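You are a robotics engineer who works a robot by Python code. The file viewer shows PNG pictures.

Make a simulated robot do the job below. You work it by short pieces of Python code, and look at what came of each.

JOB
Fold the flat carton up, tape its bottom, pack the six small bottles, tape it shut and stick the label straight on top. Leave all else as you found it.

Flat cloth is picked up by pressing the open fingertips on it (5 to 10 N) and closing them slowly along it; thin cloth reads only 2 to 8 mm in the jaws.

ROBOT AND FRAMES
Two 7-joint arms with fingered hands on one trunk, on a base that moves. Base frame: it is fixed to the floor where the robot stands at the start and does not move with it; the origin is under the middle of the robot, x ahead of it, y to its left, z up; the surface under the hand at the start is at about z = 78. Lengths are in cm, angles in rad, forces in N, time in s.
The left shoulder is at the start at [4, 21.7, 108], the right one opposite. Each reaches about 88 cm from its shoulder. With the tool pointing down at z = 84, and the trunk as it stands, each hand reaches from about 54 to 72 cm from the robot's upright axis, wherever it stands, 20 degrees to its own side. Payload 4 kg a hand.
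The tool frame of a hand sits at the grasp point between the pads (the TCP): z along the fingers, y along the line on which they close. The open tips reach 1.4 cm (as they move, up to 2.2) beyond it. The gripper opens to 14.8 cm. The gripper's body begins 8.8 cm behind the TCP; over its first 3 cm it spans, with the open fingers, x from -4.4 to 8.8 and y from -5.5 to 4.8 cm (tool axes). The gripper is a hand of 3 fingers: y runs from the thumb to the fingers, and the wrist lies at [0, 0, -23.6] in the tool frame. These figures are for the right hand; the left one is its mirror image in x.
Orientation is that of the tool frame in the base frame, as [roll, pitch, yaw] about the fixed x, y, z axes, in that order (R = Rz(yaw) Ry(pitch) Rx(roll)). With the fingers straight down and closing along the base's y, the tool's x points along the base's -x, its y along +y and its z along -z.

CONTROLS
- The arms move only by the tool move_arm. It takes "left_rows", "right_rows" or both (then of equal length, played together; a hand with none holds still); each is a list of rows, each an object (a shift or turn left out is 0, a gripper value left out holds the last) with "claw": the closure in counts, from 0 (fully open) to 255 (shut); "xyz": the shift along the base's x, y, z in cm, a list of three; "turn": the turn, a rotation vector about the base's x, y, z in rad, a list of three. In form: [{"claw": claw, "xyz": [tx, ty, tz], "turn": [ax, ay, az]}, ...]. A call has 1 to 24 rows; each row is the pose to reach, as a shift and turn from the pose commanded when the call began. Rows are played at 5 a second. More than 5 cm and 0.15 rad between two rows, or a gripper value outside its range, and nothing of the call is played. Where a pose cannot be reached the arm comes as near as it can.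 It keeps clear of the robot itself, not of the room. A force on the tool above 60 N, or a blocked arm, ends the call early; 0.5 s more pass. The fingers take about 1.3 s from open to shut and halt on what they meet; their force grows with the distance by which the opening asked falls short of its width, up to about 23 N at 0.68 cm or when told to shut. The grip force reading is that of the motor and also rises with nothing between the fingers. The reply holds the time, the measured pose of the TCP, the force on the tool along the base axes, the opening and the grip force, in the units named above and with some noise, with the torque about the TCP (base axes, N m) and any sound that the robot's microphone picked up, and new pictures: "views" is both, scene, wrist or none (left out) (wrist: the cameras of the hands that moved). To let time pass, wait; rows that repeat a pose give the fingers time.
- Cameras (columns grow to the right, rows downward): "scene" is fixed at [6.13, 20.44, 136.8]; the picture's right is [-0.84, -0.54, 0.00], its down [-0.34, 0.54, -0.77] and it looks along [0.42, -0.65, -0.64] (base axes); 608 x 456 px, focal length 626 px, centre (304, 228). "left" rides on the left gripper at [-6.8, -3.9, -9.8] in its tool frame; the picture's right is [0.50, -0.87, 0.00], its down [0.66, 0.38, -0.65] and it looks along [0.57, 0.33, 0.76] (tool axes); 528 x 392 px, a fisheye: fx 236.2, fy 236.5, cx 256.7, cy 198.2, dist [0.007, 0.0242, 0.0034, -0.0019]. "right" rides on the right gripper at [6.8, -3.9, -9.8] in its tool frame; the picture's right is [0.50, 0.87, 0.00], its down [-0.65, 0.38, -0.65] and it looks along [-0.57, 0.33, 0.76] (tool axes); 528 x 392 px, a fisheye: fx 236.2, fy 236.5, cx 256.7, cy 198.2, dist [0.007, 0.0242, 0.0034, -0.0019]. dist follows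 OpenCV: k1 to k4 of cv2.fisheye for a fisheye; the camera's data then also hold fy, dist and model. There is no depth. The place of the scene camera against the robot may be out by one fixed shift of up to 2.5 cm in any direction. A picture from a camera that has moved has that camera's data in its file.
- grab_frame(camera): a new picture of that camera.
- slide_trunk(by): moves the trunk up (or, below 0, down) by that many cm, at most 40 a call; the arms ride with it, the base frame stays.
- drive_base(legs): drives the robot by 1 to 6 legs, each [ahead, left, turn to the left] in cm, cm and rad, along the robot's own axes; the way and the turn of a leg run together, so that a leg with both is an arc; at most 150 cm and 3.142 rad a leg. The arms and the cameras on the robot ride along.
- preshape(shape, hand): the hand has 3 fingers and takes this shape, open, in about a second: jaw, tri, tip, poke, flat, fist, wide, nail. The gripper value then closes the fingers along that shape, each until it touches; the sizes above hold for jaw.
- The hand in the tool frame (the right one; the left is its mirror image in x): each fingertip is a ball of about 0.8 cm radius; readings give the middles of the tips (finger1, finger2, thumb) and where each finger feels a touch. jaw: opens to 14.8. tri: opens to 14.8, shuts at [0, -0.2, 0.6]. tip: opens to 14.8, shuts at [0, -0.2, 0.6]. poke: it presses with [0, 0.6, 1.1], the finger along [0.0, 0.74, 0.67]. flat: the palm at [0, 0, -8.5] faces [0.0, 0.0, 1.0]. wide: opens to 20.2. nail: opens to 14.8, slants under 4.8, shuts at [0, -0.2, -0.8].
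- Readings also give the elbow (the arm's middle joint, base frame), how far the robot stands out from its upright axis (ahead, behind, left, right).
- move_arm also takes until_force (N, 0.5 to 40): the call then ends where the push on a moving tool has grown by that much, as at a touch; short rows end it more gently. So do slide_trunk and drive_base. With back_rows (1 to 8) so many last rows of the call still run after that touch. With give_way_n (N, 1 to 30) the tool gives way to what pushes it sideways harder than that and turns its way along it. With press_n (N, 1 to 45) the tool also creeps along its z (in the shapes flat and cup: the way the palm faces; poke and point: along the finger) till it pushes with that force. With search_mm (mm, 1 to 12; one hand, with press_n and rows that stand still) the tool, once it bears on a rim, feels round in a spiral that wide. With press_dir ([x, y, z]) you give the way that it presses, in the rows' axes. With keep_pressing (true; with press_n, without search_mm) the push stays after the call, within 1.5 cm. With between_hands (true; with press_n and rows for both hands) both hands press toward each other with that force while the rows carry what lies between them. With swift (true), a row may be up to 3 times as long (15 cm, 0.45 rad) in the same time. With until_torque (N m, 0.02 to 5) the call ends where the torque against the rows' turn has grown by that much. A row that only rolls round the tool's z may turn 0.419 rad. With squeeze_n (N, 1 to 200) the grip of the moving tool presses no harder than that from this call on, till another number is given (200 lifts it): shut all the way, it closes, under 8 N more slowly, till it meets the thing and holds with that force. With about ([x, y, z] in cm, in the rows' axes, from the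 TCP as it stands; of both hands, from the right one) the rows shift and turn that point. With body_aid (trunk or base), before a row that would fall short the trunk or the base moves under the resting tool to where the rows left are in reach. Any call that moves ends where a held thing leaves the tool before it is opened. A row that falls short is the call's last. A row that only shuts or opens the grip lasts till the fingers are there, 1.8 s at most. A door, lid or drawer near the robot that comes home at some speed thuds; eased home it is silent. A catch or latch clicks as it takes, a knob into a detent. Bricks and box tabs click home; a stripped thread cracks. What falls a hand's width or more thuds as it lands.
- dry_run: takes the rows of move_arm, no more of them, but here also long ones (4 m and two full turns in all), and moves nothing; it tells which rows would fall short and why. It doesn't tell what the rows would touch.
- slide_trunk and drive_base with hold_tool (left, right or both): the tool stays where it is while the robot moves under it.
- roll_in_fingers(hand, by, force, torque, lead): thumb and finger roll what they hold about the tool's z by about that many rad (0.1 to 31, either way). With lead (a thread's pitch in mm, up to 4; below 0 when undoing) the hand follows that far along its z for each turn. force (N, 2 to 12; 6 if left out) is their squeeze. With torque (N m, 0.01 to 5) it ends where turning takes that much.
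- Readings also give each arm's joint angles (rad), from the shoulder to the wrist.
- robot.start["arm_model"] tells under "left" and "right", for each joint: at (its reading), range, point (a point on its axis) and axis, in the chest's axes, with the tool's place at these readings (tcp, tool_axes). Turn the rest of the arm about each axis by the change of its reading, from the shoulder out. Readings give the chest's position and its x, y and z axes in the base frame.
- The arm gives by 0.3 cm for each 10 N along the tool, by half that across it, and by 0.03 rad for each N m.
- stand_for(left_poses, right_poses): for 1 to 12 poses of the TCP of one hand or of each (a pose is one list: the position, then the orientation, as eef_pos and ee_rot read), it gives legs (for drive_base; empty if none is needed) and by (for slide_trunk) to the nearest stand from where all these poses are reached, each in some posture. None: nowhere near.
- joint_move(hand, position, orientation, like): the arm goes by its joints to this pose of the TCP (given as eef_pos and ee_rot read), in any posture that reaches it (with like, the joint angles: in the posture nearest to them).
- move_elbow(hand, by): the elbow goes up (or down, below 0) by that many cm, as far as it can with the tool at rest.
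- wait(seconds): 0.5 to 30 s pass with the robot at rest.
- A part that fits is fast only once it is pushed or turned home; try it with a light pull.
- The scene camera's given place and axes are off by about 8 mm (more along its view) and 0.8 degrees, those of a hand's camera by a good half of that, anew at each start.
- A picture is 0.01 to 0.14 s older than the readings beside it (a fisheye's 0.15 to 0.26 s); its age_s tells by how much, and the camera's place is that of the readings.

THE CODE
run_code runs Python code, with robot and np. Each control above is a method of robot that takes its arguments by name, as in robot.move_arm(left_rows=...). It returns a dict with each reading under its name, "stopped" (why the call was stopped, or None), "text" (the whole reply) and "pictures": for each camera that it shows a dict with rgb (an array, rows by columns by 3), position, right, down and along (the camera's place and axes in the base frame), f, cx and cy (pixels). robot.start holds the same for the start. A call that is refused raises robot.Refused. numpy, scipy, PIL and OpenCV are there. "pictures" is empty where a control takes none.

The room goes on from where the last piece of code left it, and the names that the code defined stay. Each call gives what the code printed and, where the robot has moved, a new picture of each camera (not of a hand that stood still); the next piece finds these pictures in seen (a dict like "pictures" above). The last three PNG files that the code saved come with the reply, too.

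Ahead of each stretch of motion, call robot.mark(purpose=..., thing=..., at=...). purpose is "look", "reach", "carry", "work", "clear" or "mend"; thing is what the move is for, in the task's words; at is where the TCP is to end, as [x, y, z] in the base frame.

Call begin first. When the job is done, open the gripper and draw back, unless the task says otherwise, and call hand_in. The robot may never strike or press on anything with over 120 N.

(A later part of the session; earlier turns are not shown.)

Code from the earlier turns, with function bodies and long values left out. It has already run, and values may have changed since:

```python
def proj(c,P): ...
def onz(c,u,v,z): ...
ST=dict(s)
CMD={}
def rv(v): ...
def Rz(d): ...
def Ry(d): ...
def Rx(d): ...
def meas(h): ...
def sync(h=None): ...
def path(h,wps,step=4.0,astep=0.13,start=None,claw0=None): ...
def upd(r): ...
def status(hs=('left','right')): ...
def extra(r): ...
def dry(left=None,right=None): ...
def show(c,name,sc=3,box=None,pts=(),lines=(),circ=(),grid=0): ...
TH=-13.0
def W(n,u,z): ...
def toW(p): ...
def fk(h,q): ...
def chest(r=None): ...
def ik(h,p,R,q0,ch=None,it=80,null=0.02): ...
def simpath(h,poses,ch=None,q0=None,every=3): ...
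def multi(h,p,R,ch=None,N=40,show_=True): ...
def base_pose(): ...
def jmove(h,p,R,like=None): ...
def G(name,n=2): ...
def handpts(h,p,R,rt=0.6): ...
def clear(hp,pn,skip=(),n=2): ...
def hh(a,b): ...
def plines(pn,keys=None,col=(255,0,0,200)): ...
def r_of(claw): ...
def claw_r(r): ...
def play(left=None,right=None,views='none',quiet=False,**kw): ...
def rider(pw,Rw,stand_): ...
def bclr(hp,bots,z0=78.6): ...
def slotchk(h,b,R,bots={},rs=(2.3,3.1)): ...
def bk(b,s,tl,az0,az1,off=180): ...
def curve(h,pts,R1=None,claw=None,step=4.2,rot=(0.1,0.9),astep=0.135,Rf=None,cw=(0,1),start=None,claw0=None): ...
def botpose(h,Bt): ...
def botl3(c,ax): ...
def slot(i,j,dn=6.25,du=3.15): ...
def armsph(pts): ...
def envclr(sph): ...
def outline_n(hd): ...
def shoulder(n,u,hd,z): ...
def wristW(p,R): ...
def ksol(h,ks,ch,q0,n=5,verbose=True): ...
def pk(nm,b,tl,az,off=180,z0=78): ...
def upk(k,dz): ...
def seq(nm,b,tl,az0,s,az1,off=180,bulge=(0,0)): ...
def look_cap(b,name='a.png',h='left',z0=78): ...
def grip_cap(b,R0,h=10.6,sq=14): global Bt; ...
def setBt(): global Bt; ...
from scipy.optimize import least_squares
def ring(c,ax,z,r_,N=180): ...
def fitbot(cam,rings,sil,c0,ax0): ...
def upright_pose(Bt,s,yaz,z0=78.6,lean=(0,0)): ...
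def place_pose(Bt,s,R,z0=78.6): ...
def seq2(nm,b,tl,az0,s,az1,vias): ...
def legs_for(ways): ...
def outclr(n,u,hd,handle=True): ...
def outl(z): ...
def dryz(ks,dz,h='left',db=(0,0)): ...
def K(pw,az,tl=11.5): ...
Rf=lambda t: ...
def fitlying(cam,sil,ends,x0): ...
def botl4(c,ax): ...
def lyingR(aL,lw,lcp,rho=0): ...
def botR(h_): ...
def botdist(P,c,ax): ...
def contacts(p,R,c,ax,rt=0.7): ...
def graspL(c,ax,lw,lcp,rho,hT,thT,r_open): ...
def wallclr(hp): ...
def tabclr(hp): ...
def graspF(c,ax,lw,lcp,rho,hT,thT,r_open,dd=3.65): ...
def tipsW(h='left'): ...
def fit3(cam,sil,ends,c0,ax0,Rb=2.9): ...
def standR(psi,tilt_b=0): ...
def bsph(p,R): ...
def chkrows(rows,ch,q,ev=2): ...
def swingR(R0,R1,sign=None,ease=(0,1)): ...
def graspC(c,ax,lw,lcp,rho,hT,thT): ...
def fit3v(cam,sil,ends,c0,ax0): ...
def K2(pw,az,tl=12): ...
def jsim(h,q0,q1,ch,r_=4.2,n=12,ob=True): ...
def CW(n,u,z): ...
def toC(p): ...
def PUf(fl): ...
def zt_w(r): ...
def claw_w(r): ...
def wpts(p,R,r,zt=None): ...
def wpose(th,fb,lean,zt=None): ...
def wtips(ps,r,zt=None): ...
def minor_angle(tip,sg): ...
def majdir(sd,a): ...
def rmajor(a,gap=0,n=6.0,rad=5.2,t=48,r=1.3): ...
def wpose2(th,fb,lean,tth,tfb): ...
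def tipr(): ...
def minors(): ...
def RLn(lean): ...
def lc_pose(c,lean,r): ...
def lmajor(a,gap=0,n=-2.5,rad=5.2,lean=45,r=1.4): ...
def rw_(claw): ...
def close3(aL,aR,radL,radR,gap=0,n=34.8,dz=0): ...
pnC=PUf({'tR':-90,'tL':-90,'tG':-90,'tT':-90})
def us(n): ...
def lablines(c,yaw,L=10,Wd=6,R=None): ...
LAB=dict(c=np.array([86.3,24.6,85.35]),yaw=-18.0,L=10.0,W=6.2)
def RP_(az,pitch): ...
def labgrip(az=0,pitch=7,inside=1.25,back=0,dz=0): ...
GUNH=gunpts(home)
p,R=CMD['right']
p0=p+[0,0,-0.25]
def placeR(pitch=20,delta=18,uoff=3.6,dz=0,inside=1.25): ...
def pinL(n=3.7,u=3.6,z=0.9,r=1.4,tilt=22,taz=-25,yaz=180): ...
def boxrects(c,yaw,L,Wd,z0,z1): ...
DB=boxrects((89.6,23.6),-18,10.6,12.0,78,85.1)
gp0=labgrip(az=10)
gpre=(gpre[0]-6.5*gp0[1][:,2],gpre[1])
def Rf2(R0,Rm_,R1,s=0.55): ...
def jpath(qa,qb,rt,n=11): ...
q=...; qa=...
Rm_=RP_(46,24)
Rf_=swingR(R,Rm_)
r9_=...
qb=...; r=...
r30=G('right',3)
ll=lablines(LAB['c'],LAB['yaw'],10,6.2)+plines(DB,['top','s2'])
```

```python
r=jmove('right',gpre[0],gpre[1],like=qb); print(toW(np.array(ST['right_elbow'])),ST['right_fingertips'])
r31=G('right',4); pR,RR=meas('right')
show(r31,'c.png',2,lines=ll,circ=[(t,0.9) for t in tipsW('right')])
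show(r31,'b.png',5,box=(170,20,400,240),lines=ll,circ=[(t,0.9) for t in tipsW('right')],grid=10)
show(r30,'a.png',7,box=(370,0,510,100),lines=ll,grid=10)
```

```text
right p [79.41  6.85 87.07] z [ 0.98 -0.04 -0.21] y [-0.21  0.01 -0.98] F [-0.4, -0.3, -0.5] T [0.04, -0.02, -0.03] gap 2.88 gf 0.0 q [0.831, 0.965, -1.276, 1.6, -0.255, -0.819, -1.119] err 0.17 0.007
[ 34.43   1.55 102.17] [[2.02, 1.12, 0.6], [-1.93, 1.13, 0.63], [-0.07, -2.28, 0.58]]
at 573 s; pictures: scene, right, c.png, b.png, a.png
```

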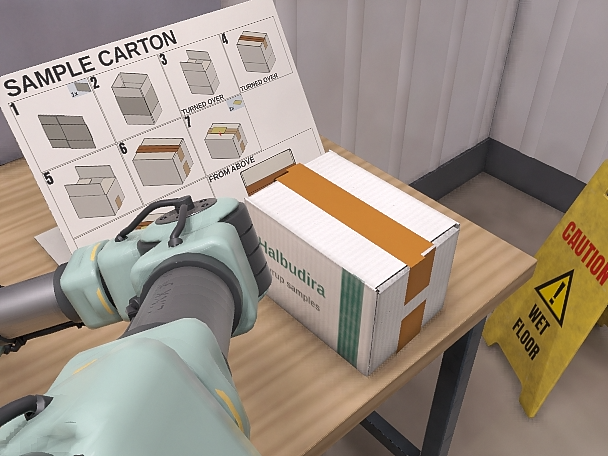

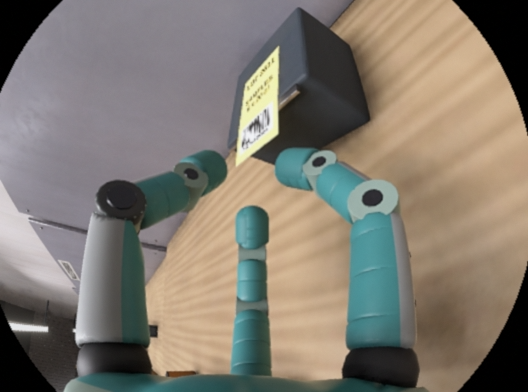

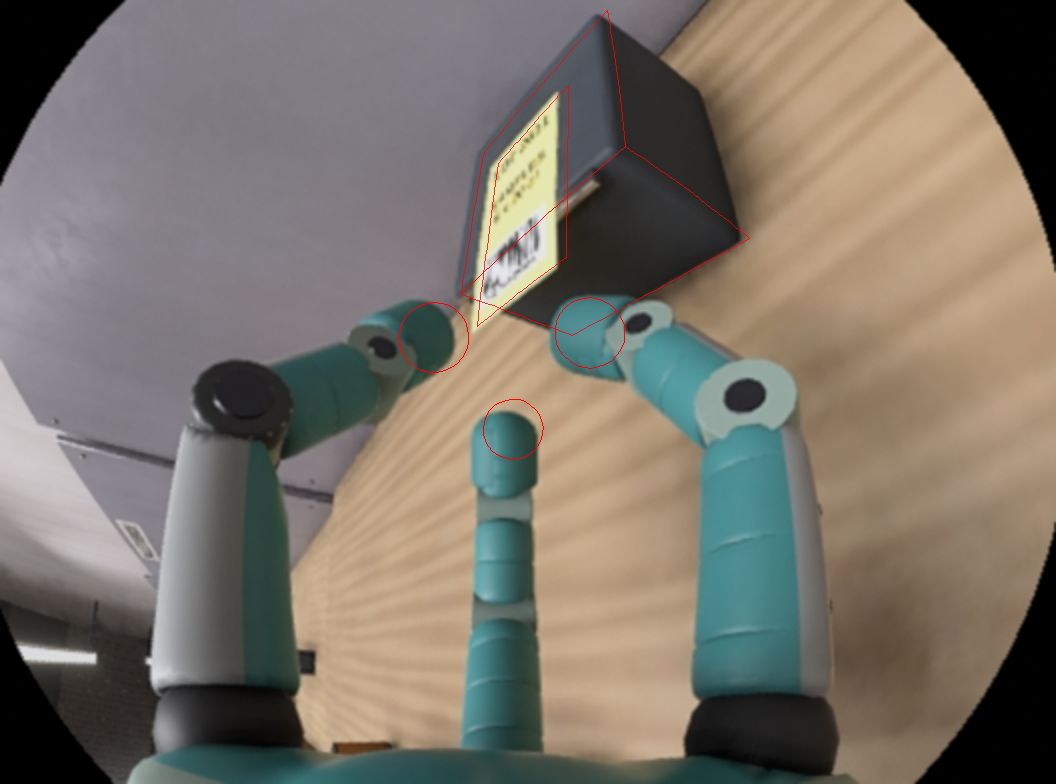

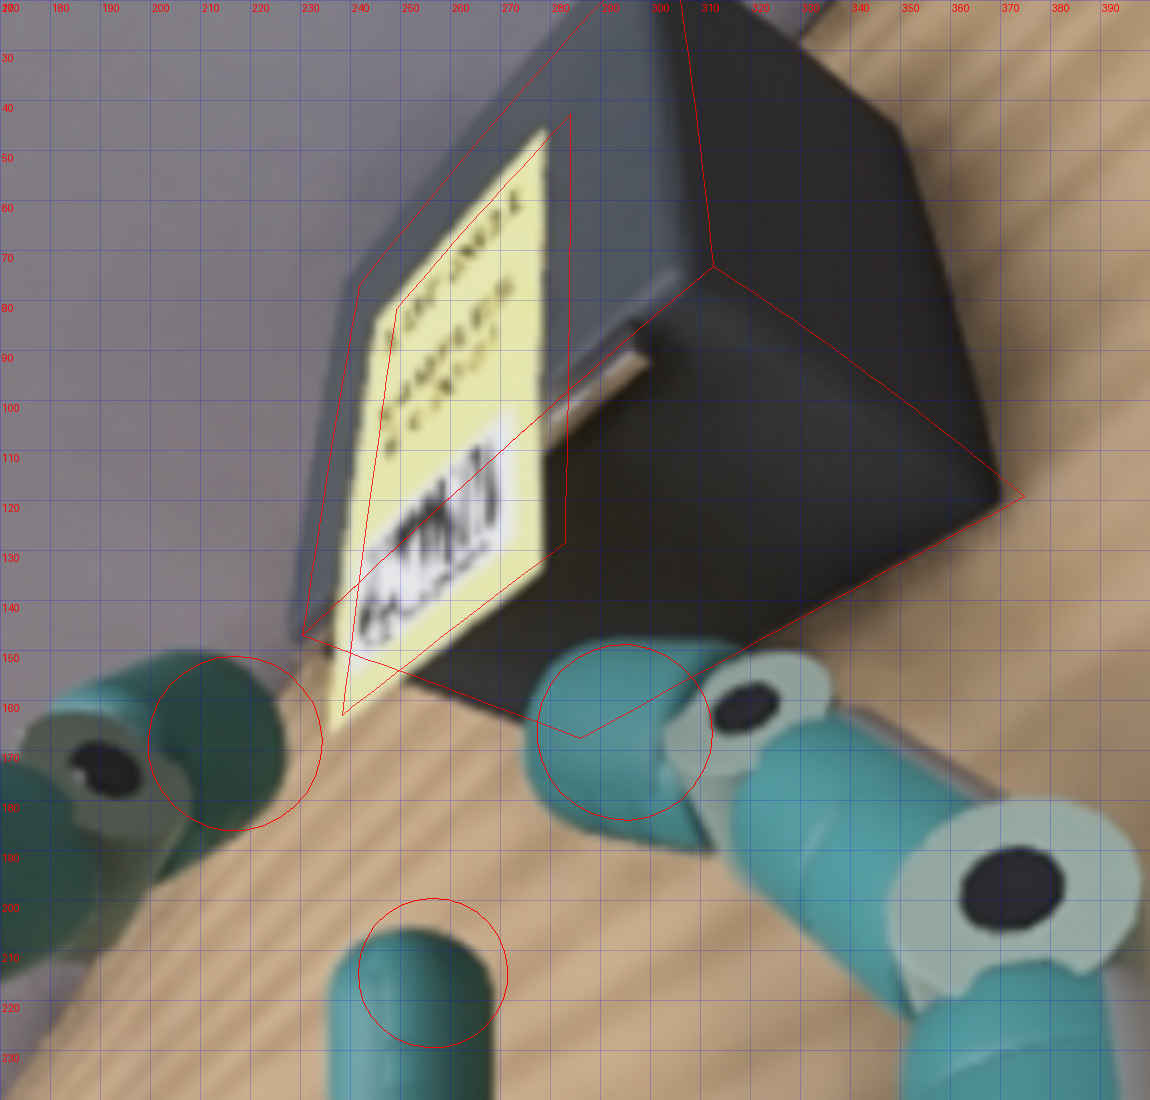

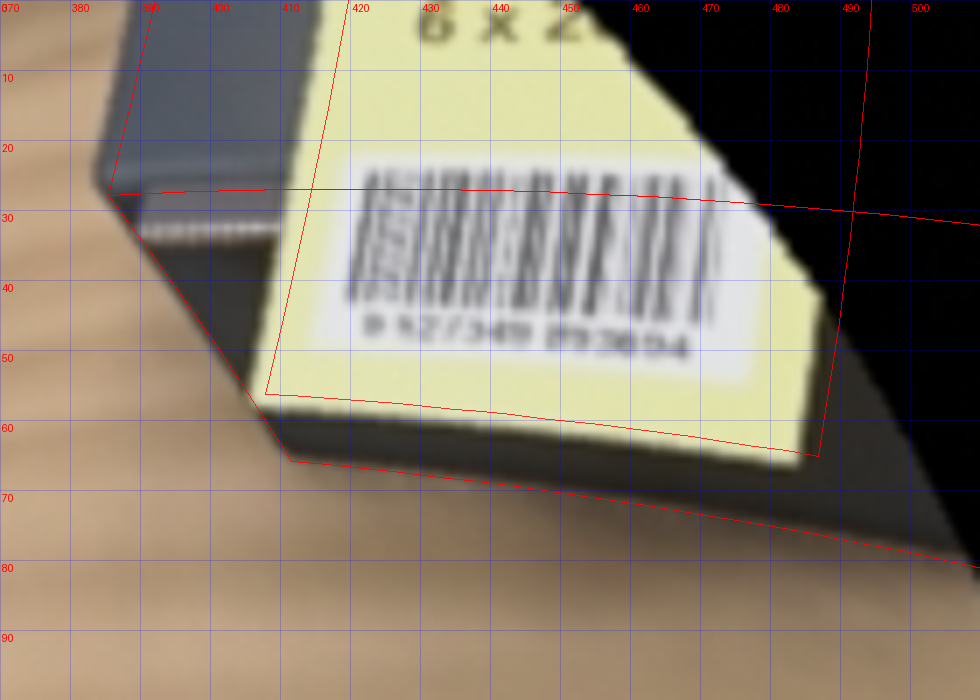

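```python
def rotcam(c,du,dv):
    c=dict(c); Rr=rv(np.asarray(c['down'])*(-du/c['f']))@rv(np.asarray(c['right'])*(dv/c['f']))
    for k in ('right','down','along'): c[k]=Rr@np.asarray(c[k])
    return c
RC=lambda c:rotcam(c,-4.0,2.0)
a30,a31=RC(r30),RC(r31); print(proj(a31,tipsW('right')[0])-proj(r31,tipsW('right')[0]))
def labc(x): return [x[:3]+Rz(x[3])@np.array([a*x[4]/2,b*x[5]/2,0]) for a,b in ((1,1),(1,-1),(-1,-1),(-1,1))]
obs=[(a31,0,245,84),(a31,1,279,45.3),(a31,2,279,134.5),(a31,3,236,167.5),(a30,3,405.3,58),(a30,2,484,66.7)]
o=least_squares(lambda x:np.concatenate([proj(c,labc(x)[i])-[u,v] for c,i,u,v in obs]),[86.3,24.6,85.35,-18,10,6.2]); print(o.x,o.fun.round(1))
x=o.x; LAB=dict(c=x[:3],yaw=x[3],L=x[4],W=x[5])
Li=lambda P:(Rz(-LAB['yaw'])@(P-LAB['c'])+[LAB['L']/2,0,0]).round(2)
print('bar l',Li(onz(a30,389.5,33,85.0)),'box top nl',Li(onz(a30,383.5,26.5,85.1)),'bar r',Li(onz(a31,299.5,92,84.8)),'box nr',Li(onz(a31,308,76,85.1)),'bottom',Li(onz(a31,370.5,120,78)),Li(onz(a30,411,65.5,78)))
Rl=Rz(LAB['yaw']); E=LAB['c']+Rl@np.array([-LAB['L']/2,0,0])
DB=boxrects(E+Rl@np.array([3.3+5.3,0,0]),LAB['yaw'],10.6,12,78,85.1); DB['bar']=np.array([E+Rl@np.array(v) for v in ((2.7,5,-0.2),(2.7,-5,-0.2),(2.7,-5,-0.8),(2.7,5,-0.8))])
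for ins in (1.0,1.2):
    for rr in (2.3,2.0,1.1):
        g=labgrip(az=10,inside=ins,dz=-0.2); print(ins,rr,clear(handpts('right',g[0],g[1],rr),DB,n=2),[Li(toW(g[0]+g[1]@np.array(t))) for t in ((0.866*rr,rr/2,0.6),(-0.866*rr,rr/2,0.6),(0,-rr,0.6))])
```

```text
[-3.99  2.02]
[ 86.26  24.62  85.37 -17.28  10.13   6.08] [ 0.5 -0.1  0.7  0.2 -0.1 -3.  -1.1 -1.5 -0.4  2.4 -1.9  1.8]
bar l [ 3.09  5.28 -0.37] box top nl [ 3.81  6.   -0.27] bar r [ 2.84 -4.58 -0.57] box nr [ 3.21 -5.81 -0.27] bottom [ 3.35 -5.9  -7.37] [ 3.75  5.76 -7.37]
1.0 2.3 [(0.1, 'fa2', 'bar'), (0.4, 'fa2', 's2')] [array([ 1.76, -1.85, -1.59]), array([-0.06,  1.69, -1.59]), array([1.22, 0.11, 1.83])]
1.0 2.0 [(0.1, 'fa2', 'bar'), (0.5, 'fa2', 's2')] [array([ 1.66, -1.61, -1.44]), array([ 0.07,  1.47, -1.44]), array([1.19, 0.1 , 1.54])]
1.0 1.1 [(0.3, 'fa2', 'bar'), (0.9, 'fa2', 's2')] [array([ 1.35, -0.89, -0.99]), array([ 0.48,  0.8 , -0.99]), array([1.09, 0.05, 0.64])]
1.2 2.3 [(-0.0, 'fa2', 'bar'), (0.2, 'fa2', 's2')] [array([ 1.96, -1.85, -1.59]), array([ 0.14,  1.69, -1.59]), array([1.42, 0.11, 1.83])]
1.2 2.0 [(-0.0, 'fa2', 'bar'), (0.3, 'fa2', 's2')] [array([ 1.86, -1.61, -1.44]), array([ 0.27,  1.47, -1.44]), array([1.39, 0.1 , 1.54])]
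1.2 1.1 [(0.1, 'fa2', 'bar'), (0.7, 'fa2', 's2')] [array([ 1.55, -0.89, -0.99]), array([ 0.68,  0.8 , -0.99]), array([1.29, 0.05, 0.64])]
at 573 s; pictures: none, as the robot has not moved
```

```python
g1=labgrip(az=10,inside=1.1,dz=-0.3); g1b=(g1[0]-3.2*g1[1][:,2]*np.array([1,1,0]),g1[1])
rows=path('right',[g1b+(claw_r(2.3),3),g1+(claw_r(2.3),5)])
r=play(right=rows,until_force=3); print(toW(np.array(ST['right_elbow'])),[Li(t) for t in tipsW('right')])
r32=G('right',4); ll=lablines(LAB['c'],LAB['yaw'],LAB['L'],LAB['W'])+plines(DB,['top','s2','bar'])
show(RC(r32),'b.png',4,box=(130,10,430,270),lines=ll,circ=[(t,0.9) for t in tipsW('right')])
```

```text
> right joints allow a turn about the tool's z of: [6.283, -2.967]
right p [85.6   6.58 84.96] z [ 0.99 -0.05 -0.12] y [-0.12  0.   -0.99] F [0.8, 0.7, 0.7] T [0.01, -0.04, 0.0] gap 2.88 gf 0.2 q [0.829, 0.77, -1.211, 1.208, -0.637, -0.63, -0.92] err 0.10 0.002
[36.66  7.26 98.74] [array([ 1.96, -1.87, -1.59]), array([ 0.17,  1.65, -1.61]), array([1.34, 0.17, 1.79])]
at 576 s; pictures: scene, right, b.png
```

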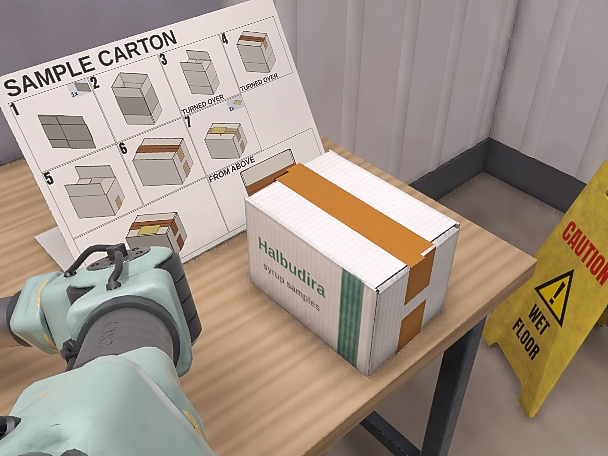

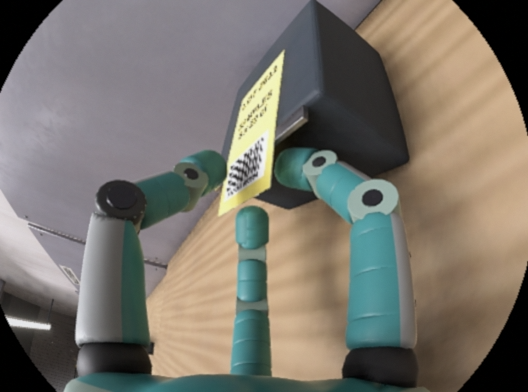

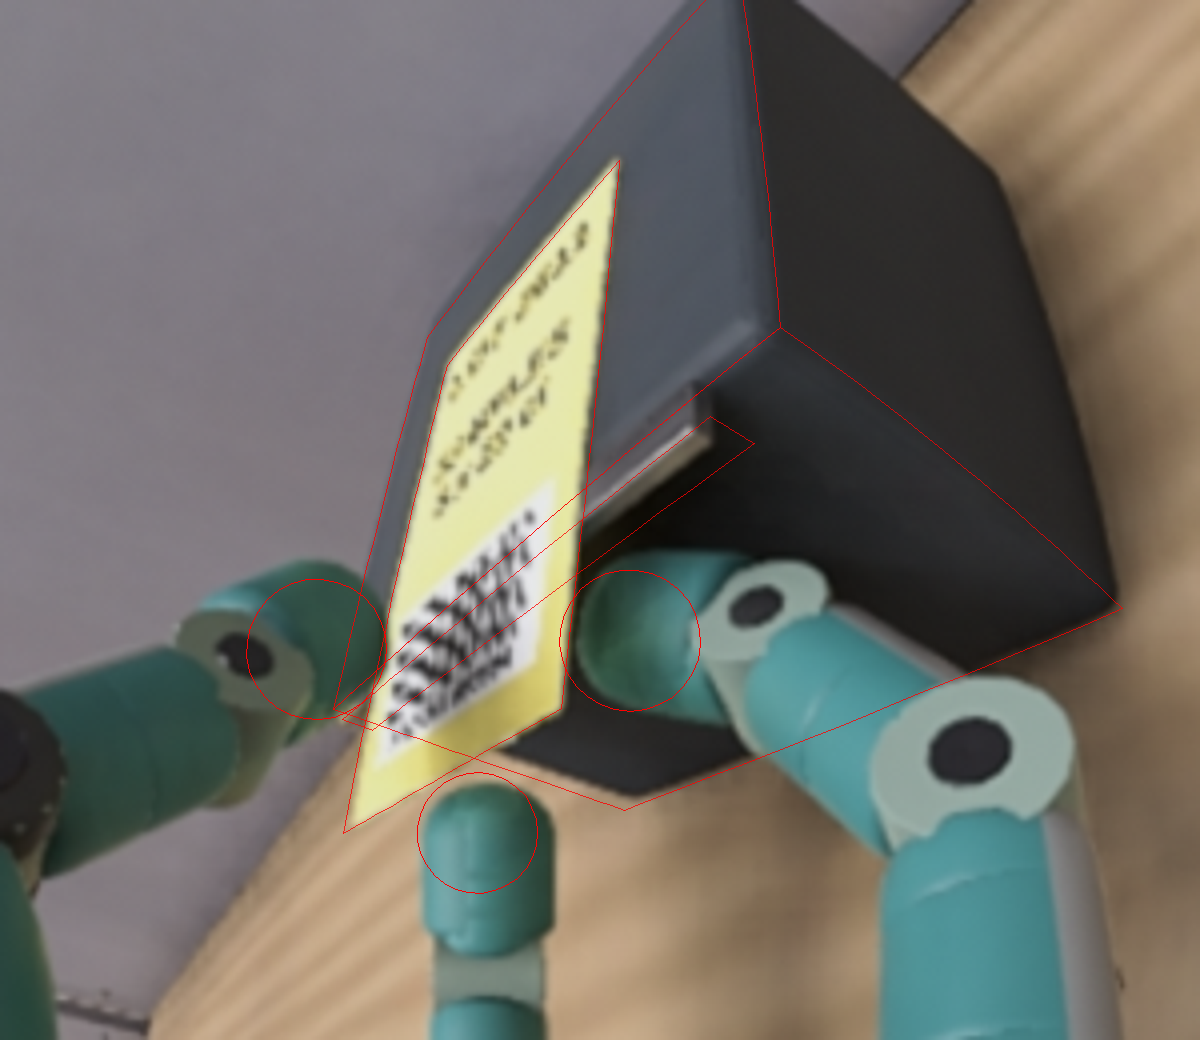

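```python
g2=labgrip(az=10,inside=1.35,dz=-0.05)
r=play(right=path('right',[g2+(claw_r(1.5),3)])+[g2+(255,)]*3,squeeze_n=12); print([Li(t) for t in tipsW('right')],ST['right_fingertips'])
r33=G('right',4)
show(RC(r33),'b.png',4,box=(130,10,430,270),lines=ll,circ=[(t,0.9) for t in tipsW('right')])
```

```text
> left_mean force: [0.03, -0.18, -0.07]
   > right_mean force: [0.88, -0.04, 1.4]
   > right_touch: [-, -, [0.0, -0.29, 0.69]]
   > right joints allow a turn about the tool's z of: [6.283, -2.967]
right p [85.84  6.37 85.27] z [ 0.99 -0.05 -0.12] y [-0.12  0.   -0.99] F [1.0, -0.7, 2.3] T [-0.03, -0.01, -0.02] gap 0.0 gf 12.3 q [0.838, 0.768, -1.213, 1.201, -0.634, -0.623, -0.925] err 0.20 0.002
[array([ 1.62, -0.47, -0.52]), array([ 1.03,  0.35, -0.44]), array([ 1.48, -0.05,  0.56])] [[0.43, 0.35, 0.6], [-0.57, 0.29, 0.44], [-0.01, -0.73, 0.54]]
at 578 s; pictures: scene, right, b.png
```

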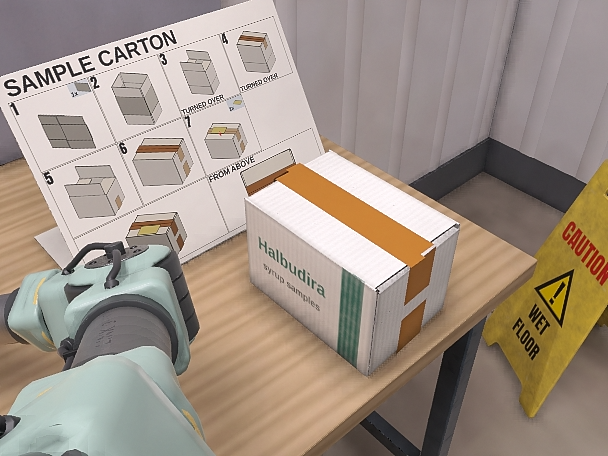

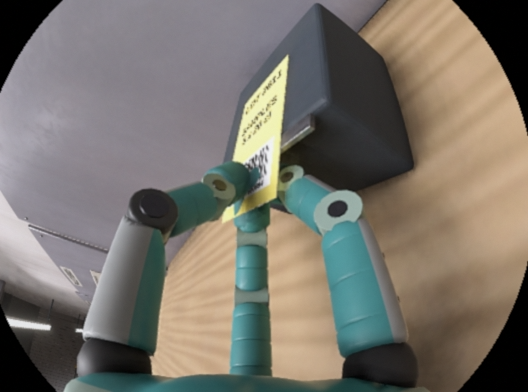

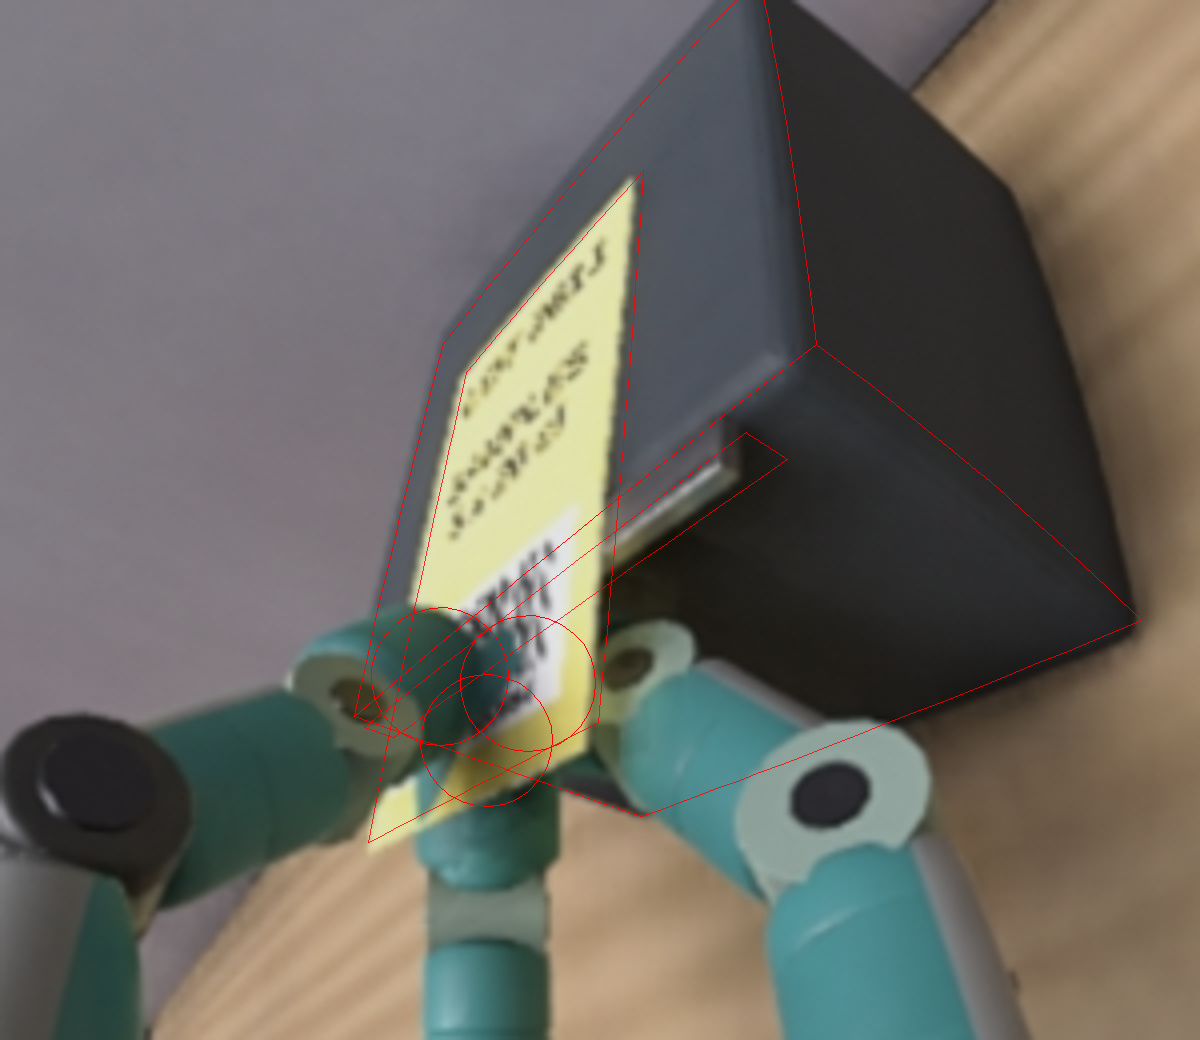

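```python
p,R=CMD['right']; back=W(*(Rz(LAB['yaw'])@np.array([-1.,0,0])))
robot.mark(purpose='work',thing='label: peel it off the dispenser',at=[float(x) for x in p+back*1.2+[0,0,1.0]])
r=play(right=path('right',[(p+back*1.2+[0,0,1.0],R,255,5),(None,None,255,2)])); print(ST['right_fingertips'])
r34=G('right',4)
pa,Ra=g2; pb,Rb_=meas('right')
def moved(L_,A,B): return [tuple(toW(B[0]+B[1]@A[1].T@(W(*x)-A[0])) for x in l[:2])+((0,0,255,255),) for l in L_]
show(RC(r34),'b.png',4,box=(130,10,430,270),lines=ll+moved(ll[:4],g2,meas('right')))
```

```text
> left_mean force: [0.38, 0.08, 0.04]
   > right_mean force: [-0.02, -0.02, 0.51]
   > right_touch: [-, -, [0.05, -0.2, 0.56]]
   > right joints allow a turn about the tool's z of: [6.283, -2.967]
right p [84.73  7.06 86.12] z [ 0.99 -0.05 -0.12] y [-0.12  0.   -0.99] F [-1.1, -0.1, 0.1] T [0.03, 0.0, 0.02] gap 0.0 gf 11.7 q [0.834, 0.801, -1.218, 1.295, -0.545, -0.679, -0.983] err 0.04 0.002
[[0.48, 0.41, 0.51], [-0.57, 0.41, 0.61], [-0.01, -0.73, 0.54]]
at 580 s; pictures: scene, right, b.png
```

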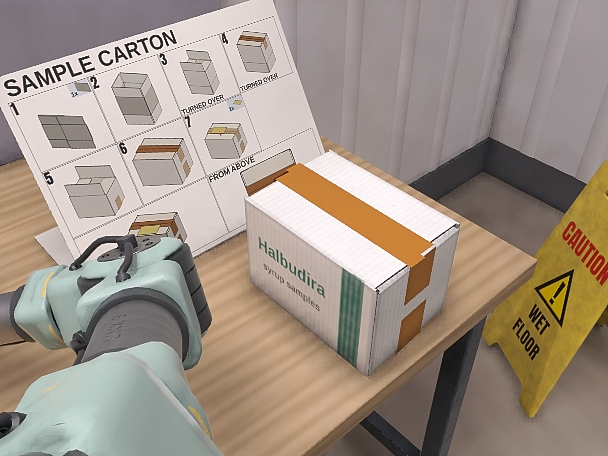

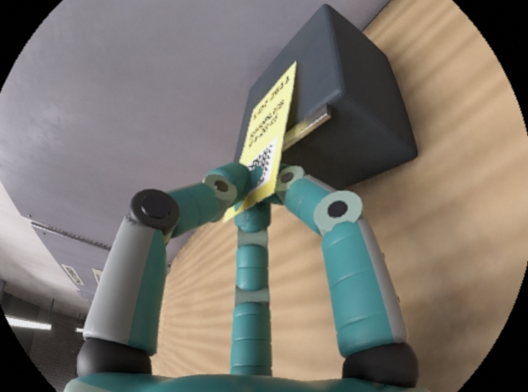

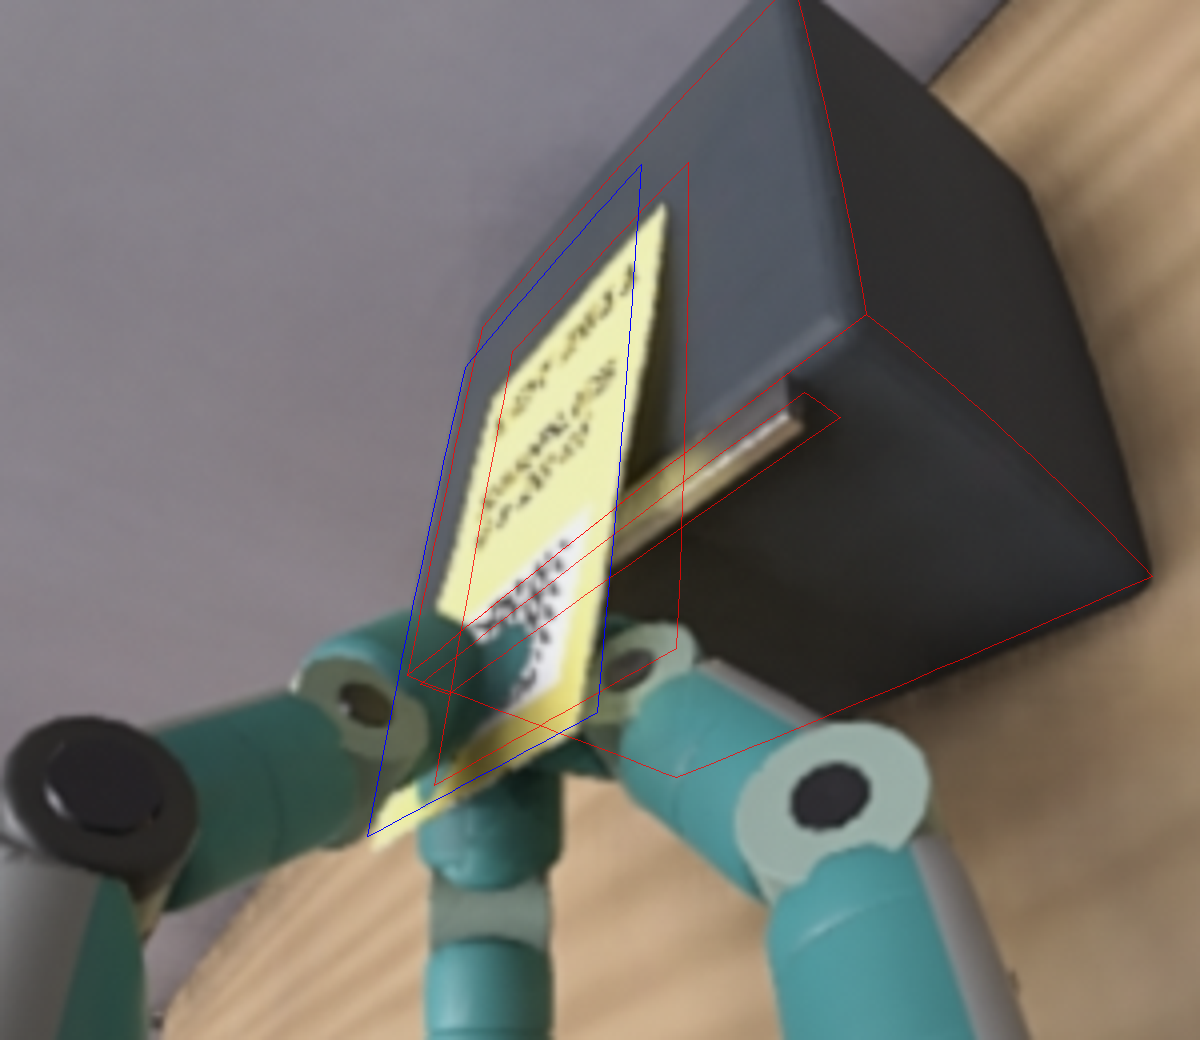

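```python
p,R=CMD['right']
robot.mark(purpose='carry',thing='label',at=[float(x) for x in placeR(delta=27)[0]])
r=play(right=path('right',[(p+back*0.6+[0,0,2.6],R,255,4),(None,None,255,3)])); print(ST['right_fingertips'])
r35=G('right',4)
show(RC(r35),'b.png',4,box=(130,10,430,270),lines=ll[4:]+moved(ll[:4],g2,meas('right')),grid=10)
```

```text
> left_mean force: [-0.23, -0.11, -0.47]
   > right_mean force: [-0.2, 0.06, 0.13]
   > right_touch: [-, -, [0.06, -0.15, 0.62]]
   > right joints allow a turn about the tool's z of: [6.283, -2.793]
right p [84.27  7.44 88.81] z [ 0.99 -0.05 -0.12] y [-0.12  0.   -0.99] F [0.0, -0.6, 0.1] T [-0.04, 0.0, 0.01] gap 0.0 gf 12.0 q [0.864, 0.846, -1.232, 1.401, -0.415, -0.731, -1.066] err 0.11 0.002
[[0.48, 0.41, 0.51], [-0.57, 0.41, 0.61], [-0.01, -0.73, 0.54]]
at 582 s; pictures: scene, right, b.png
```

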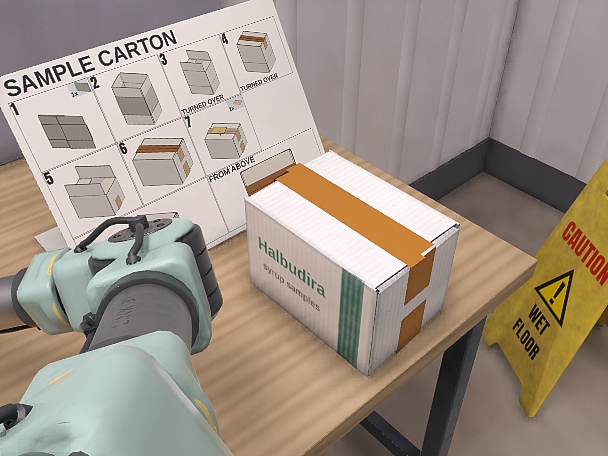

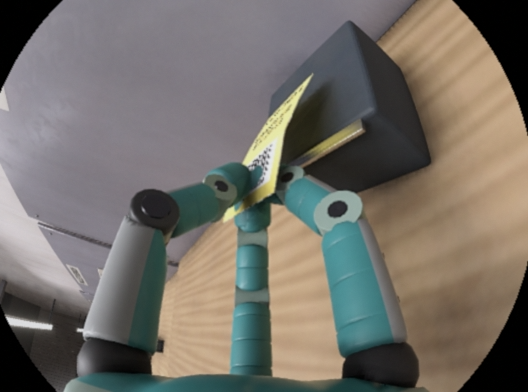

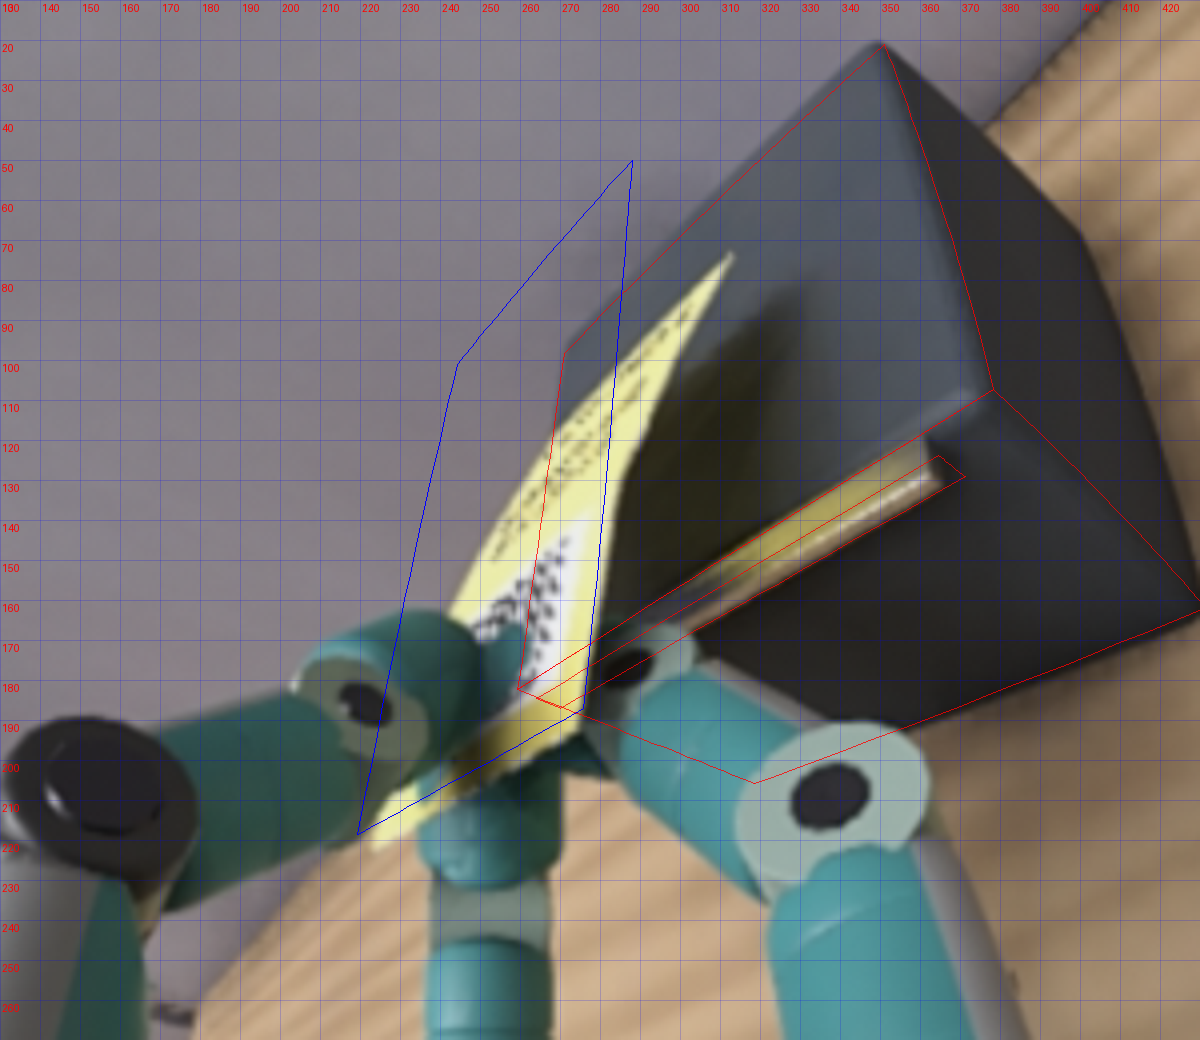

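```python
LL,LW=10.1,6.08
def labshape(x,pR):
    """x: near-edge middle in the tool frame (3), yaw,pitch,roll of first part, two hinge angles -> 8 points (left,right per station) in W"""
    p,R=pR; B=np.stack([[0,0,1.],[-1,0,0],[0,-1,0]],1)  # label x=tool z, y=left, z=up
    Rl=R@B@Rz(x[3])@Ry(x[4])@Rx(x[5]); c=p+R@np.asarray(x[:3]); out=[]
    for a in (0,x[6],x[7],None):
        out+=[toW(c+Rl[:,1]*LW/2),toW(c-Rl[:,1]*LW/2)]
        if a is not None: Rl=Rl@Ry(a); c=c+Rl[:,0]*LL/3
    return np.array(out)
def shlines(P,col=(0,0,255,255)): return [(P[i],P[i+2],col) for i in range(6)]+[(P[i],P[i+1],col) for i in (0,2,4,6)]
a35=RC(r35); pR=meas('right')
obs=[(0,223,222.5),(1,274.5,192.5),(7,313.3,72.8),(6,268,118.5),(3,284,133)]
x0=np.array([-0.7,-0.25,-0.7,-27,0,0,12,6]); sg=np.array([.3,.1,.3,3,5,4,15,15])
o=least_squares(lambda x:np.concatenate([(proj(a35,labshape(x,pR)[i])-[u,v])*(0.3 if i in(3,6) else 1) for i,u,v in obs]+[(x-x0)/sg*0.7]),x0); XL=o.x; print(XL,o.fun.round(1)); print(labshape(XL,pR).round(1))
show(a35,'b.png',4,box=(130,10,430,270),lines=shlines(labshape(XL,pR)))
S3=(-16,12,-20)
pr=placeR(pitch=10,delta=27,dz=9); print(toW(pr[0]))
RP2=rider(toW(pr[0]),pr[1],S3); print(toW(RP2[0]),toW(RP2[1][:,2]))
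for s in multi('right',RP2[0],RP2[1],N=30): pass
```

```text
[ -0.86   0.03  -0.62 -27.26  -1.75   0.96   8.35   7.85] [-0.7  0.4 -0.2 -0.2  0.2 -0.3  0.1  0.1  0.3 -0.6 -0.4  2.   0.2 -0.1 -0.2  0.2 -0.2  0.1]
[[80.6 29.8 88.7]
 [78.8 24.  89. ]
 [83.8 28.8 88.5]
 [82.  23.  88.7]
 [86.9 27.8 87.7]
 [85.1 22.  88. ]
 [89.9 26.9 86.5]
 [88.1 21.1 86.8]]
[ 34.92 -17.95 102.54]
[ 59.26  49.   102.54] [ 0.47  0.87 -0.15]
   [ 0.48  0.47 -0.24  2.03 -2.37  1.07 -0.45] margin 0.49 elbowW [31. 14. 89.]
   [ 0.89  0.91 -1.02  2.03  0.82 -0.4  -2.47] margin 0.49 elbowW [ 36.   3. 103.]
   [ 1.66  0.93 -2.07  2.03 -0.7  -0.45 -0.63] margin 0.49 elbowW [ 40.   4. 118.]
   [ 1.18  0.98 -1.42  2.03  0.18 -0.29 -1.77] margin 0.49 elbowW [ 38.   3. 109.]
   [ 0.89  0.91 -1.02  2.03 -2.53  0.4   0.47] margin 0.34 elbowW [ 36.   3. 103.]
   [ 1.82  0.85 -2.31  2.03  2.03  0.6   2.48] margin 0.25 elbowW [ 41.   6. 121.]
   [ 0.48 -0.03  0.24  2.03 -2.74  1.76 -1.07] margin 0.12 elbowW [29. 30. 86.]
   [ 1.34  0.98 -1.64  2.03  2.78  0.3   1.67] margin 0.08 elbowW [ 39.   3. 112.]
at 582 s; pictures: b.png
```

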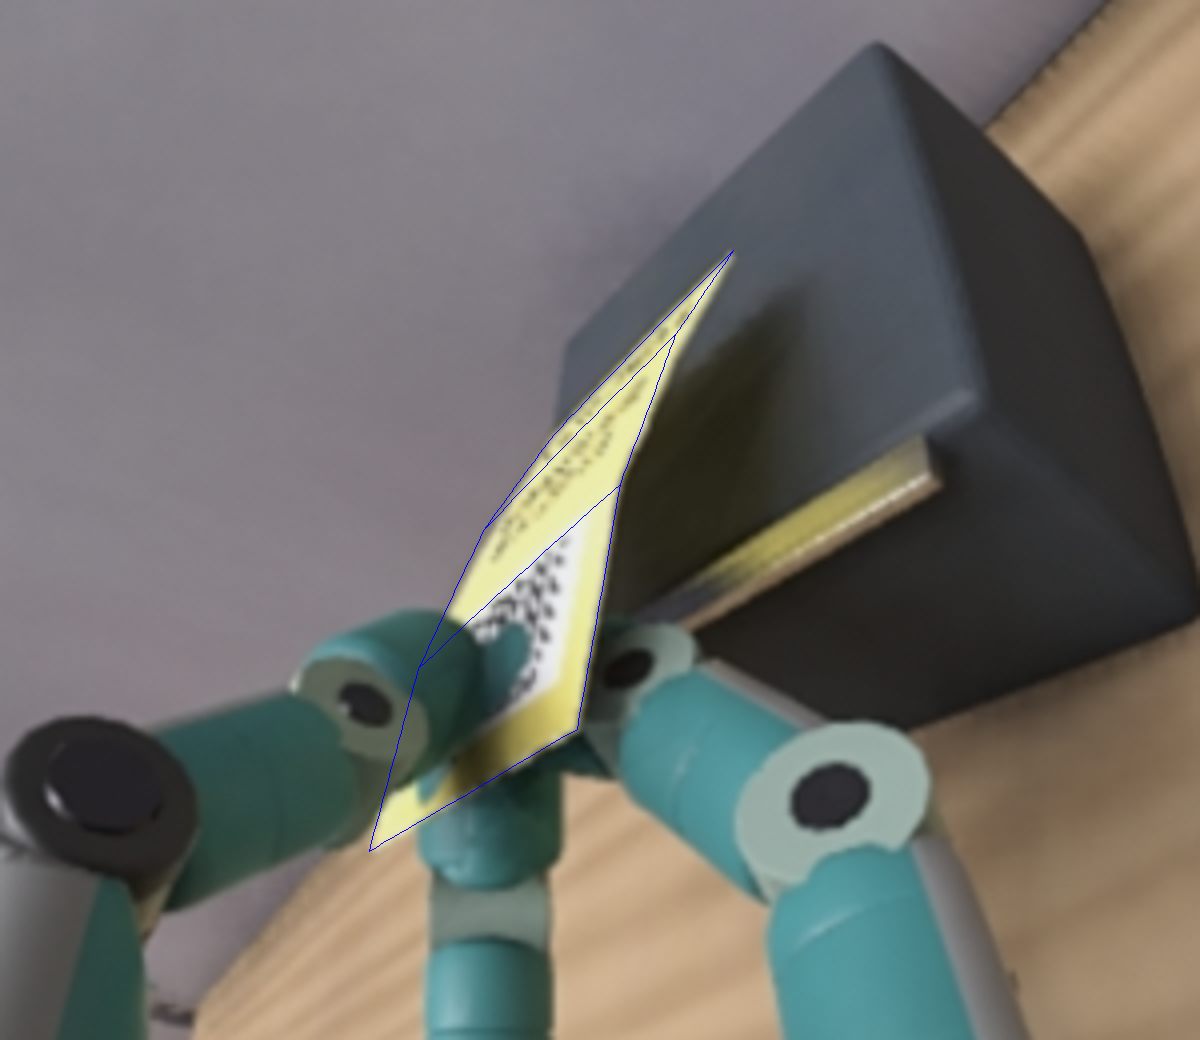

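```python
p,R=CMD['right']
r10_=curve('right',[p+W(-4,1.5,5),W(67,38,100.5),RP2[0]],R1=RP2[1],step=3.0,rot=(0.1,1))
pf=placeR(pitch=22,delta=27); PF=rider(toW(pf[0]),pf[1],S3); pb_=rider(toW(pf[0])+[-5,-1,1.5],pf[1],S3)
ext=path('right',[PF+(255,4),pb_+(255,2)],start=RP2)
q=simpath('right',r10_+ext,every=3); dry(right=r10_+ext)
qa=np.array(ST['right_joint angles']); qb,ep,er,_=ik('right',RP2[0],RP2[1],[0.75,0.8,-0.75,2.03,-2.3,0.6,0.1],null=0); print(qb)
cp,cR=chest()
for t in np.linspace(0,1,9):
    tp_,tR,pts,axs=fk('right',qa+(qb-qa)*t); pp=cR@tp_+cp; P=labshape(XL,(pp,cR@tR)); hr=handpts('right',pp,cR@tR,1); ar=armsph(pts@cR.T+cp)
    print('%.2f'%t,toW(pp).round(0),toW(cR@tR[:,2]).round(1),'y',toW(cR@tR[:,1]).round(1),'label zmin %.1f nmax %.0f'%(P[:,2].min(),P[:,0].max()),hh(hr+ar,GUNH),tabclr(hr+ar))
simpath('right',ext,q0=qb,every=2)
```

```text
0 q [ 0.88  0.9  -1.24  1.52 -0.3  -0.8  -1.13] err 0.0 0.00 elbowW [ 36.   4. 102.] wristW [56. 23. 94.]
3 q [ 0.96  1.05 -1.29  1.81 -0.19 -0.69 -1.25] err 0.0 0.00 elbowW [ 35.  -0. 106.] wristW [ 52.  21. 100.]
6 q [ 1.08  1.09 -1.37  1.96 -0.1  -0.54 -1.38] err 0.0 0.00 elbowW [ 35.  -1. 108.] wristW [ 49.  23. 104.]
9 q [ 1.19  1.05 -1.46  2.03 -0.03 -0.39 -1.49] err 0.0 0.00 elbowW [ 37.   1. 110.] wristW [ 48.  26. 106.]
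12 q [ 1.29  0.97 -1.58  2.01  0.03 -0.28 -1.56] err 0.0 0.00 elbowW [ 39.   3. 111.] wristW [ 48.  29. 105.]
15 q [ 1.37  0.92 -1.75  1.93  0.14 -0.26 -1.58] err 0.0 0.00 elbowW [ 40.   5. 112.] wristW [ 50.  30. 103.]
17 q [ 1.38  1.06 -1.76  2.1   0.16 -0.29 -1.6 ] err 0.0 0.00 elbowW [ 37.   0. 113.] wristW [ 46.  26. 105.]
every row is in reach
right fingertips at the last pose, as now bent (base frame): [[65.5, 31.7, 96.3], [64.8, 32.6, 96.5], [65.6, 32.3, 97.5]]
[ 0.71  0.81 -0.74  2.03 -2.35  0.57  0.1 ]
0.00 [80. 26. 89.] [ 1.   0.2 -0.1] y [-0.1 -0.  -1. ] label zmin 86.9 nmax 90 (8.0, 'palm', 'handle') (7.4, 'wrist')
0.12 [78. 33. 93.] [ 0.9  0.4 -0. ] y [-0.1  0.1 -1. ] label zmin 90.9 nmax 87 (7.7, 'palm', 'handle') (8.9, 'wrist')
0.25 [75. 38. 96.] [0.8 0.6 0. ] y [-0.   0.2 -1. ] label zmin 94.4 nmax 84 (8.8, 'body', 'handle') (10.6, 'wrist')
0.38 [71. 43. 99.] [0.7 0.7 0.1] y [-0.1  0.2 -1. ] label zmin 97.1 nmax 80 (10.7, 'body', 'handle') (12.4, 'wrist')
0.50 [ 67.  46. 101.] [0.6 0.8 0.1] y [-0.1  0.2 -1. ] label zmin 98.9 nmax 76 (11.8, 'fb0', 'roll') (14.0, 'elbow')
0.62 [ 64.  48. 102.] [0.5 0.9 0. ] y [-0.1  0.1 -1. ] label zmin 99.6 nmax 72 (12.0, 'fb0', 'roll') (13.7, 'elbow')
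0.75 [ 61.  49. 102.] [ 0.4  0.9 -0. ] y [-0.1  0.  -1. ] label zmin 99.7 nmax 70 (12.5, 'fb0', 'roll') (13.5, 'elbow')
0.88 [ 60.  50. 102.] [ 0.4  0.9 -0.1] y [-0.1 -0.  -1. ] label zmin 99.6 nmax 68 (13.0, 'fb1', 'roll') (13.2, 'elbow')
1.00 [ 59.  49. 103.] [ 0.5  0.9 -0.2] y [-0.1 -0.1 -1. ] label zmin 99.8 nmax 68 (13.7, 'fb1', 'roll') (12.9, 'elbow')
0 q [ 0.7   0.81 -0.75  2.01 -2.33  0.61  0.08] err 0.0 0.00 elbowW [35.  5. 98.] wristW [ 48.  29. 105.]
2 q [ 0.71  0.79 -0.78  1.96 -2.3   0.66  0.05] err 0.0 0.00 elbowW [35.  6. 98.] wristW [ 49.  29. 104.]
4 q [ 0.67  0.85 -0.77  2.02 -2.3   0.69  0.07] err 0.0 0.00 elbowW [34.  4. 98.] wristW [ 48.  28. 104.]
5 q [ 0.63  0.91 -0.73  2.1  -2.3   0.69  0.1 ] err 0.0 0.00 elbowW [33.  2. 99.] wristW [ 46.  26. 105.]
at 582 s; pictures: scene
```

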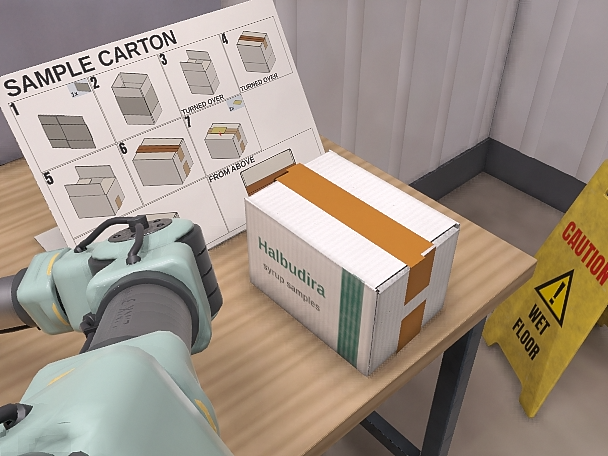

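```python
r=play(right=r10_); r36=G('right',2)
ok=not r['stopped'] and ST['right_gripper_force']>8
ys=(r36['rgb'][60:230,200:330].astype(int)); ny=((ys[...,0]>170)&(ys[...,1]>170)&(ys[...,2]<ys[...,0]-35)&(abs(ys[...,0]-ys[...,1])<22)).sum(); print('yellow px',ny)
if ok and ny>300:
    legs,tr=legs_for([S3]); print(legs,min(outclr(*t)[0] for t in tr))
    r=robot.drive_base(legs=legs); upd(r); sync(); extra(r); b,h=base_pose(); print(toW(b),np.degrees(h)-TH,r['stopped']); status()
s37=G('scene',4); r37=G('right',4); l37=G('left',2); P=labshape(XL,meas('right')); print(P.round(2))
show(s37,'a.png',4,box=(220,60,500,320),lines=shlines(P)+plines(pnC,['tT','tG'])); show(RC(r37),'b.png',2,lines=shlines(P)+plines(pnC,['tT','tG']))
```

```text
> right_touch: [-, -, [-0.01, -0.21, 0.59]]
   > right joints allow a turn about the tool's z of: [5.934, -2.793]
right p [ 68.61  34.61 102.64] z [ 0.66  0.74 -0.15] y [-0.16 -0.06 -0.99] F [0.4, 0.4, 0.7] T [0.0, 0.07, 0.05] gap 0.0 gf 12.4 q [1.264, 0.979, -1.529, 2.047, -0.003, -0.312, -1.548] err 0.27 0.003
yellow px 1820
[[-15.205088479466301, -33.453270644293696, -0.6119586531581288]] 3.1
   > right_touch: [-, -, [0.02, -0.21, 0.68]]
[-16.41  11.72   0.  ] -20.231552117587746 None
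left p [ 35.03   9.56 105.57] z [-0.27 -0.41 -0.87] y [ 0.48  0.73 -0.49] F [0.1, 0.0, -0.2] T [-0.03, 0.01, 0.02] gap 1.34 gf 0.0 q [1.26, 0.958, -0.798, 1.943, -1.958, 2.079, -1.255] err 0.00 0.000
right p [ 29.34 -25.36 102.45] z [ 0.96  0.22 -0.15] y [-0.16  0.04 -0.99] F [-0.7, 0.6, 0.3] T [0.03, 0.0, 0.0] gap 0.0 gf 12.0 q [1.262, 0.979, -1.527, 2.047, -0.005, -0.314, -1.548] err 0.00 0.000
[[ 33.46 -14.57 102.63]
 [ 33.28 -20.64 102.52]
 [ 36.8  -14.66 102.16]
 [ 36.62 -20.73 102.05]
 [ 40.02 -14.74 101.21]
 [ 39.85 -20.81 101.1 ]
 [ 43.09 -14.8   99.82]
 [ 42.91 -20.88  99.72]]
at 588 s; pictures: scene, right, left, a.png, b.png
```

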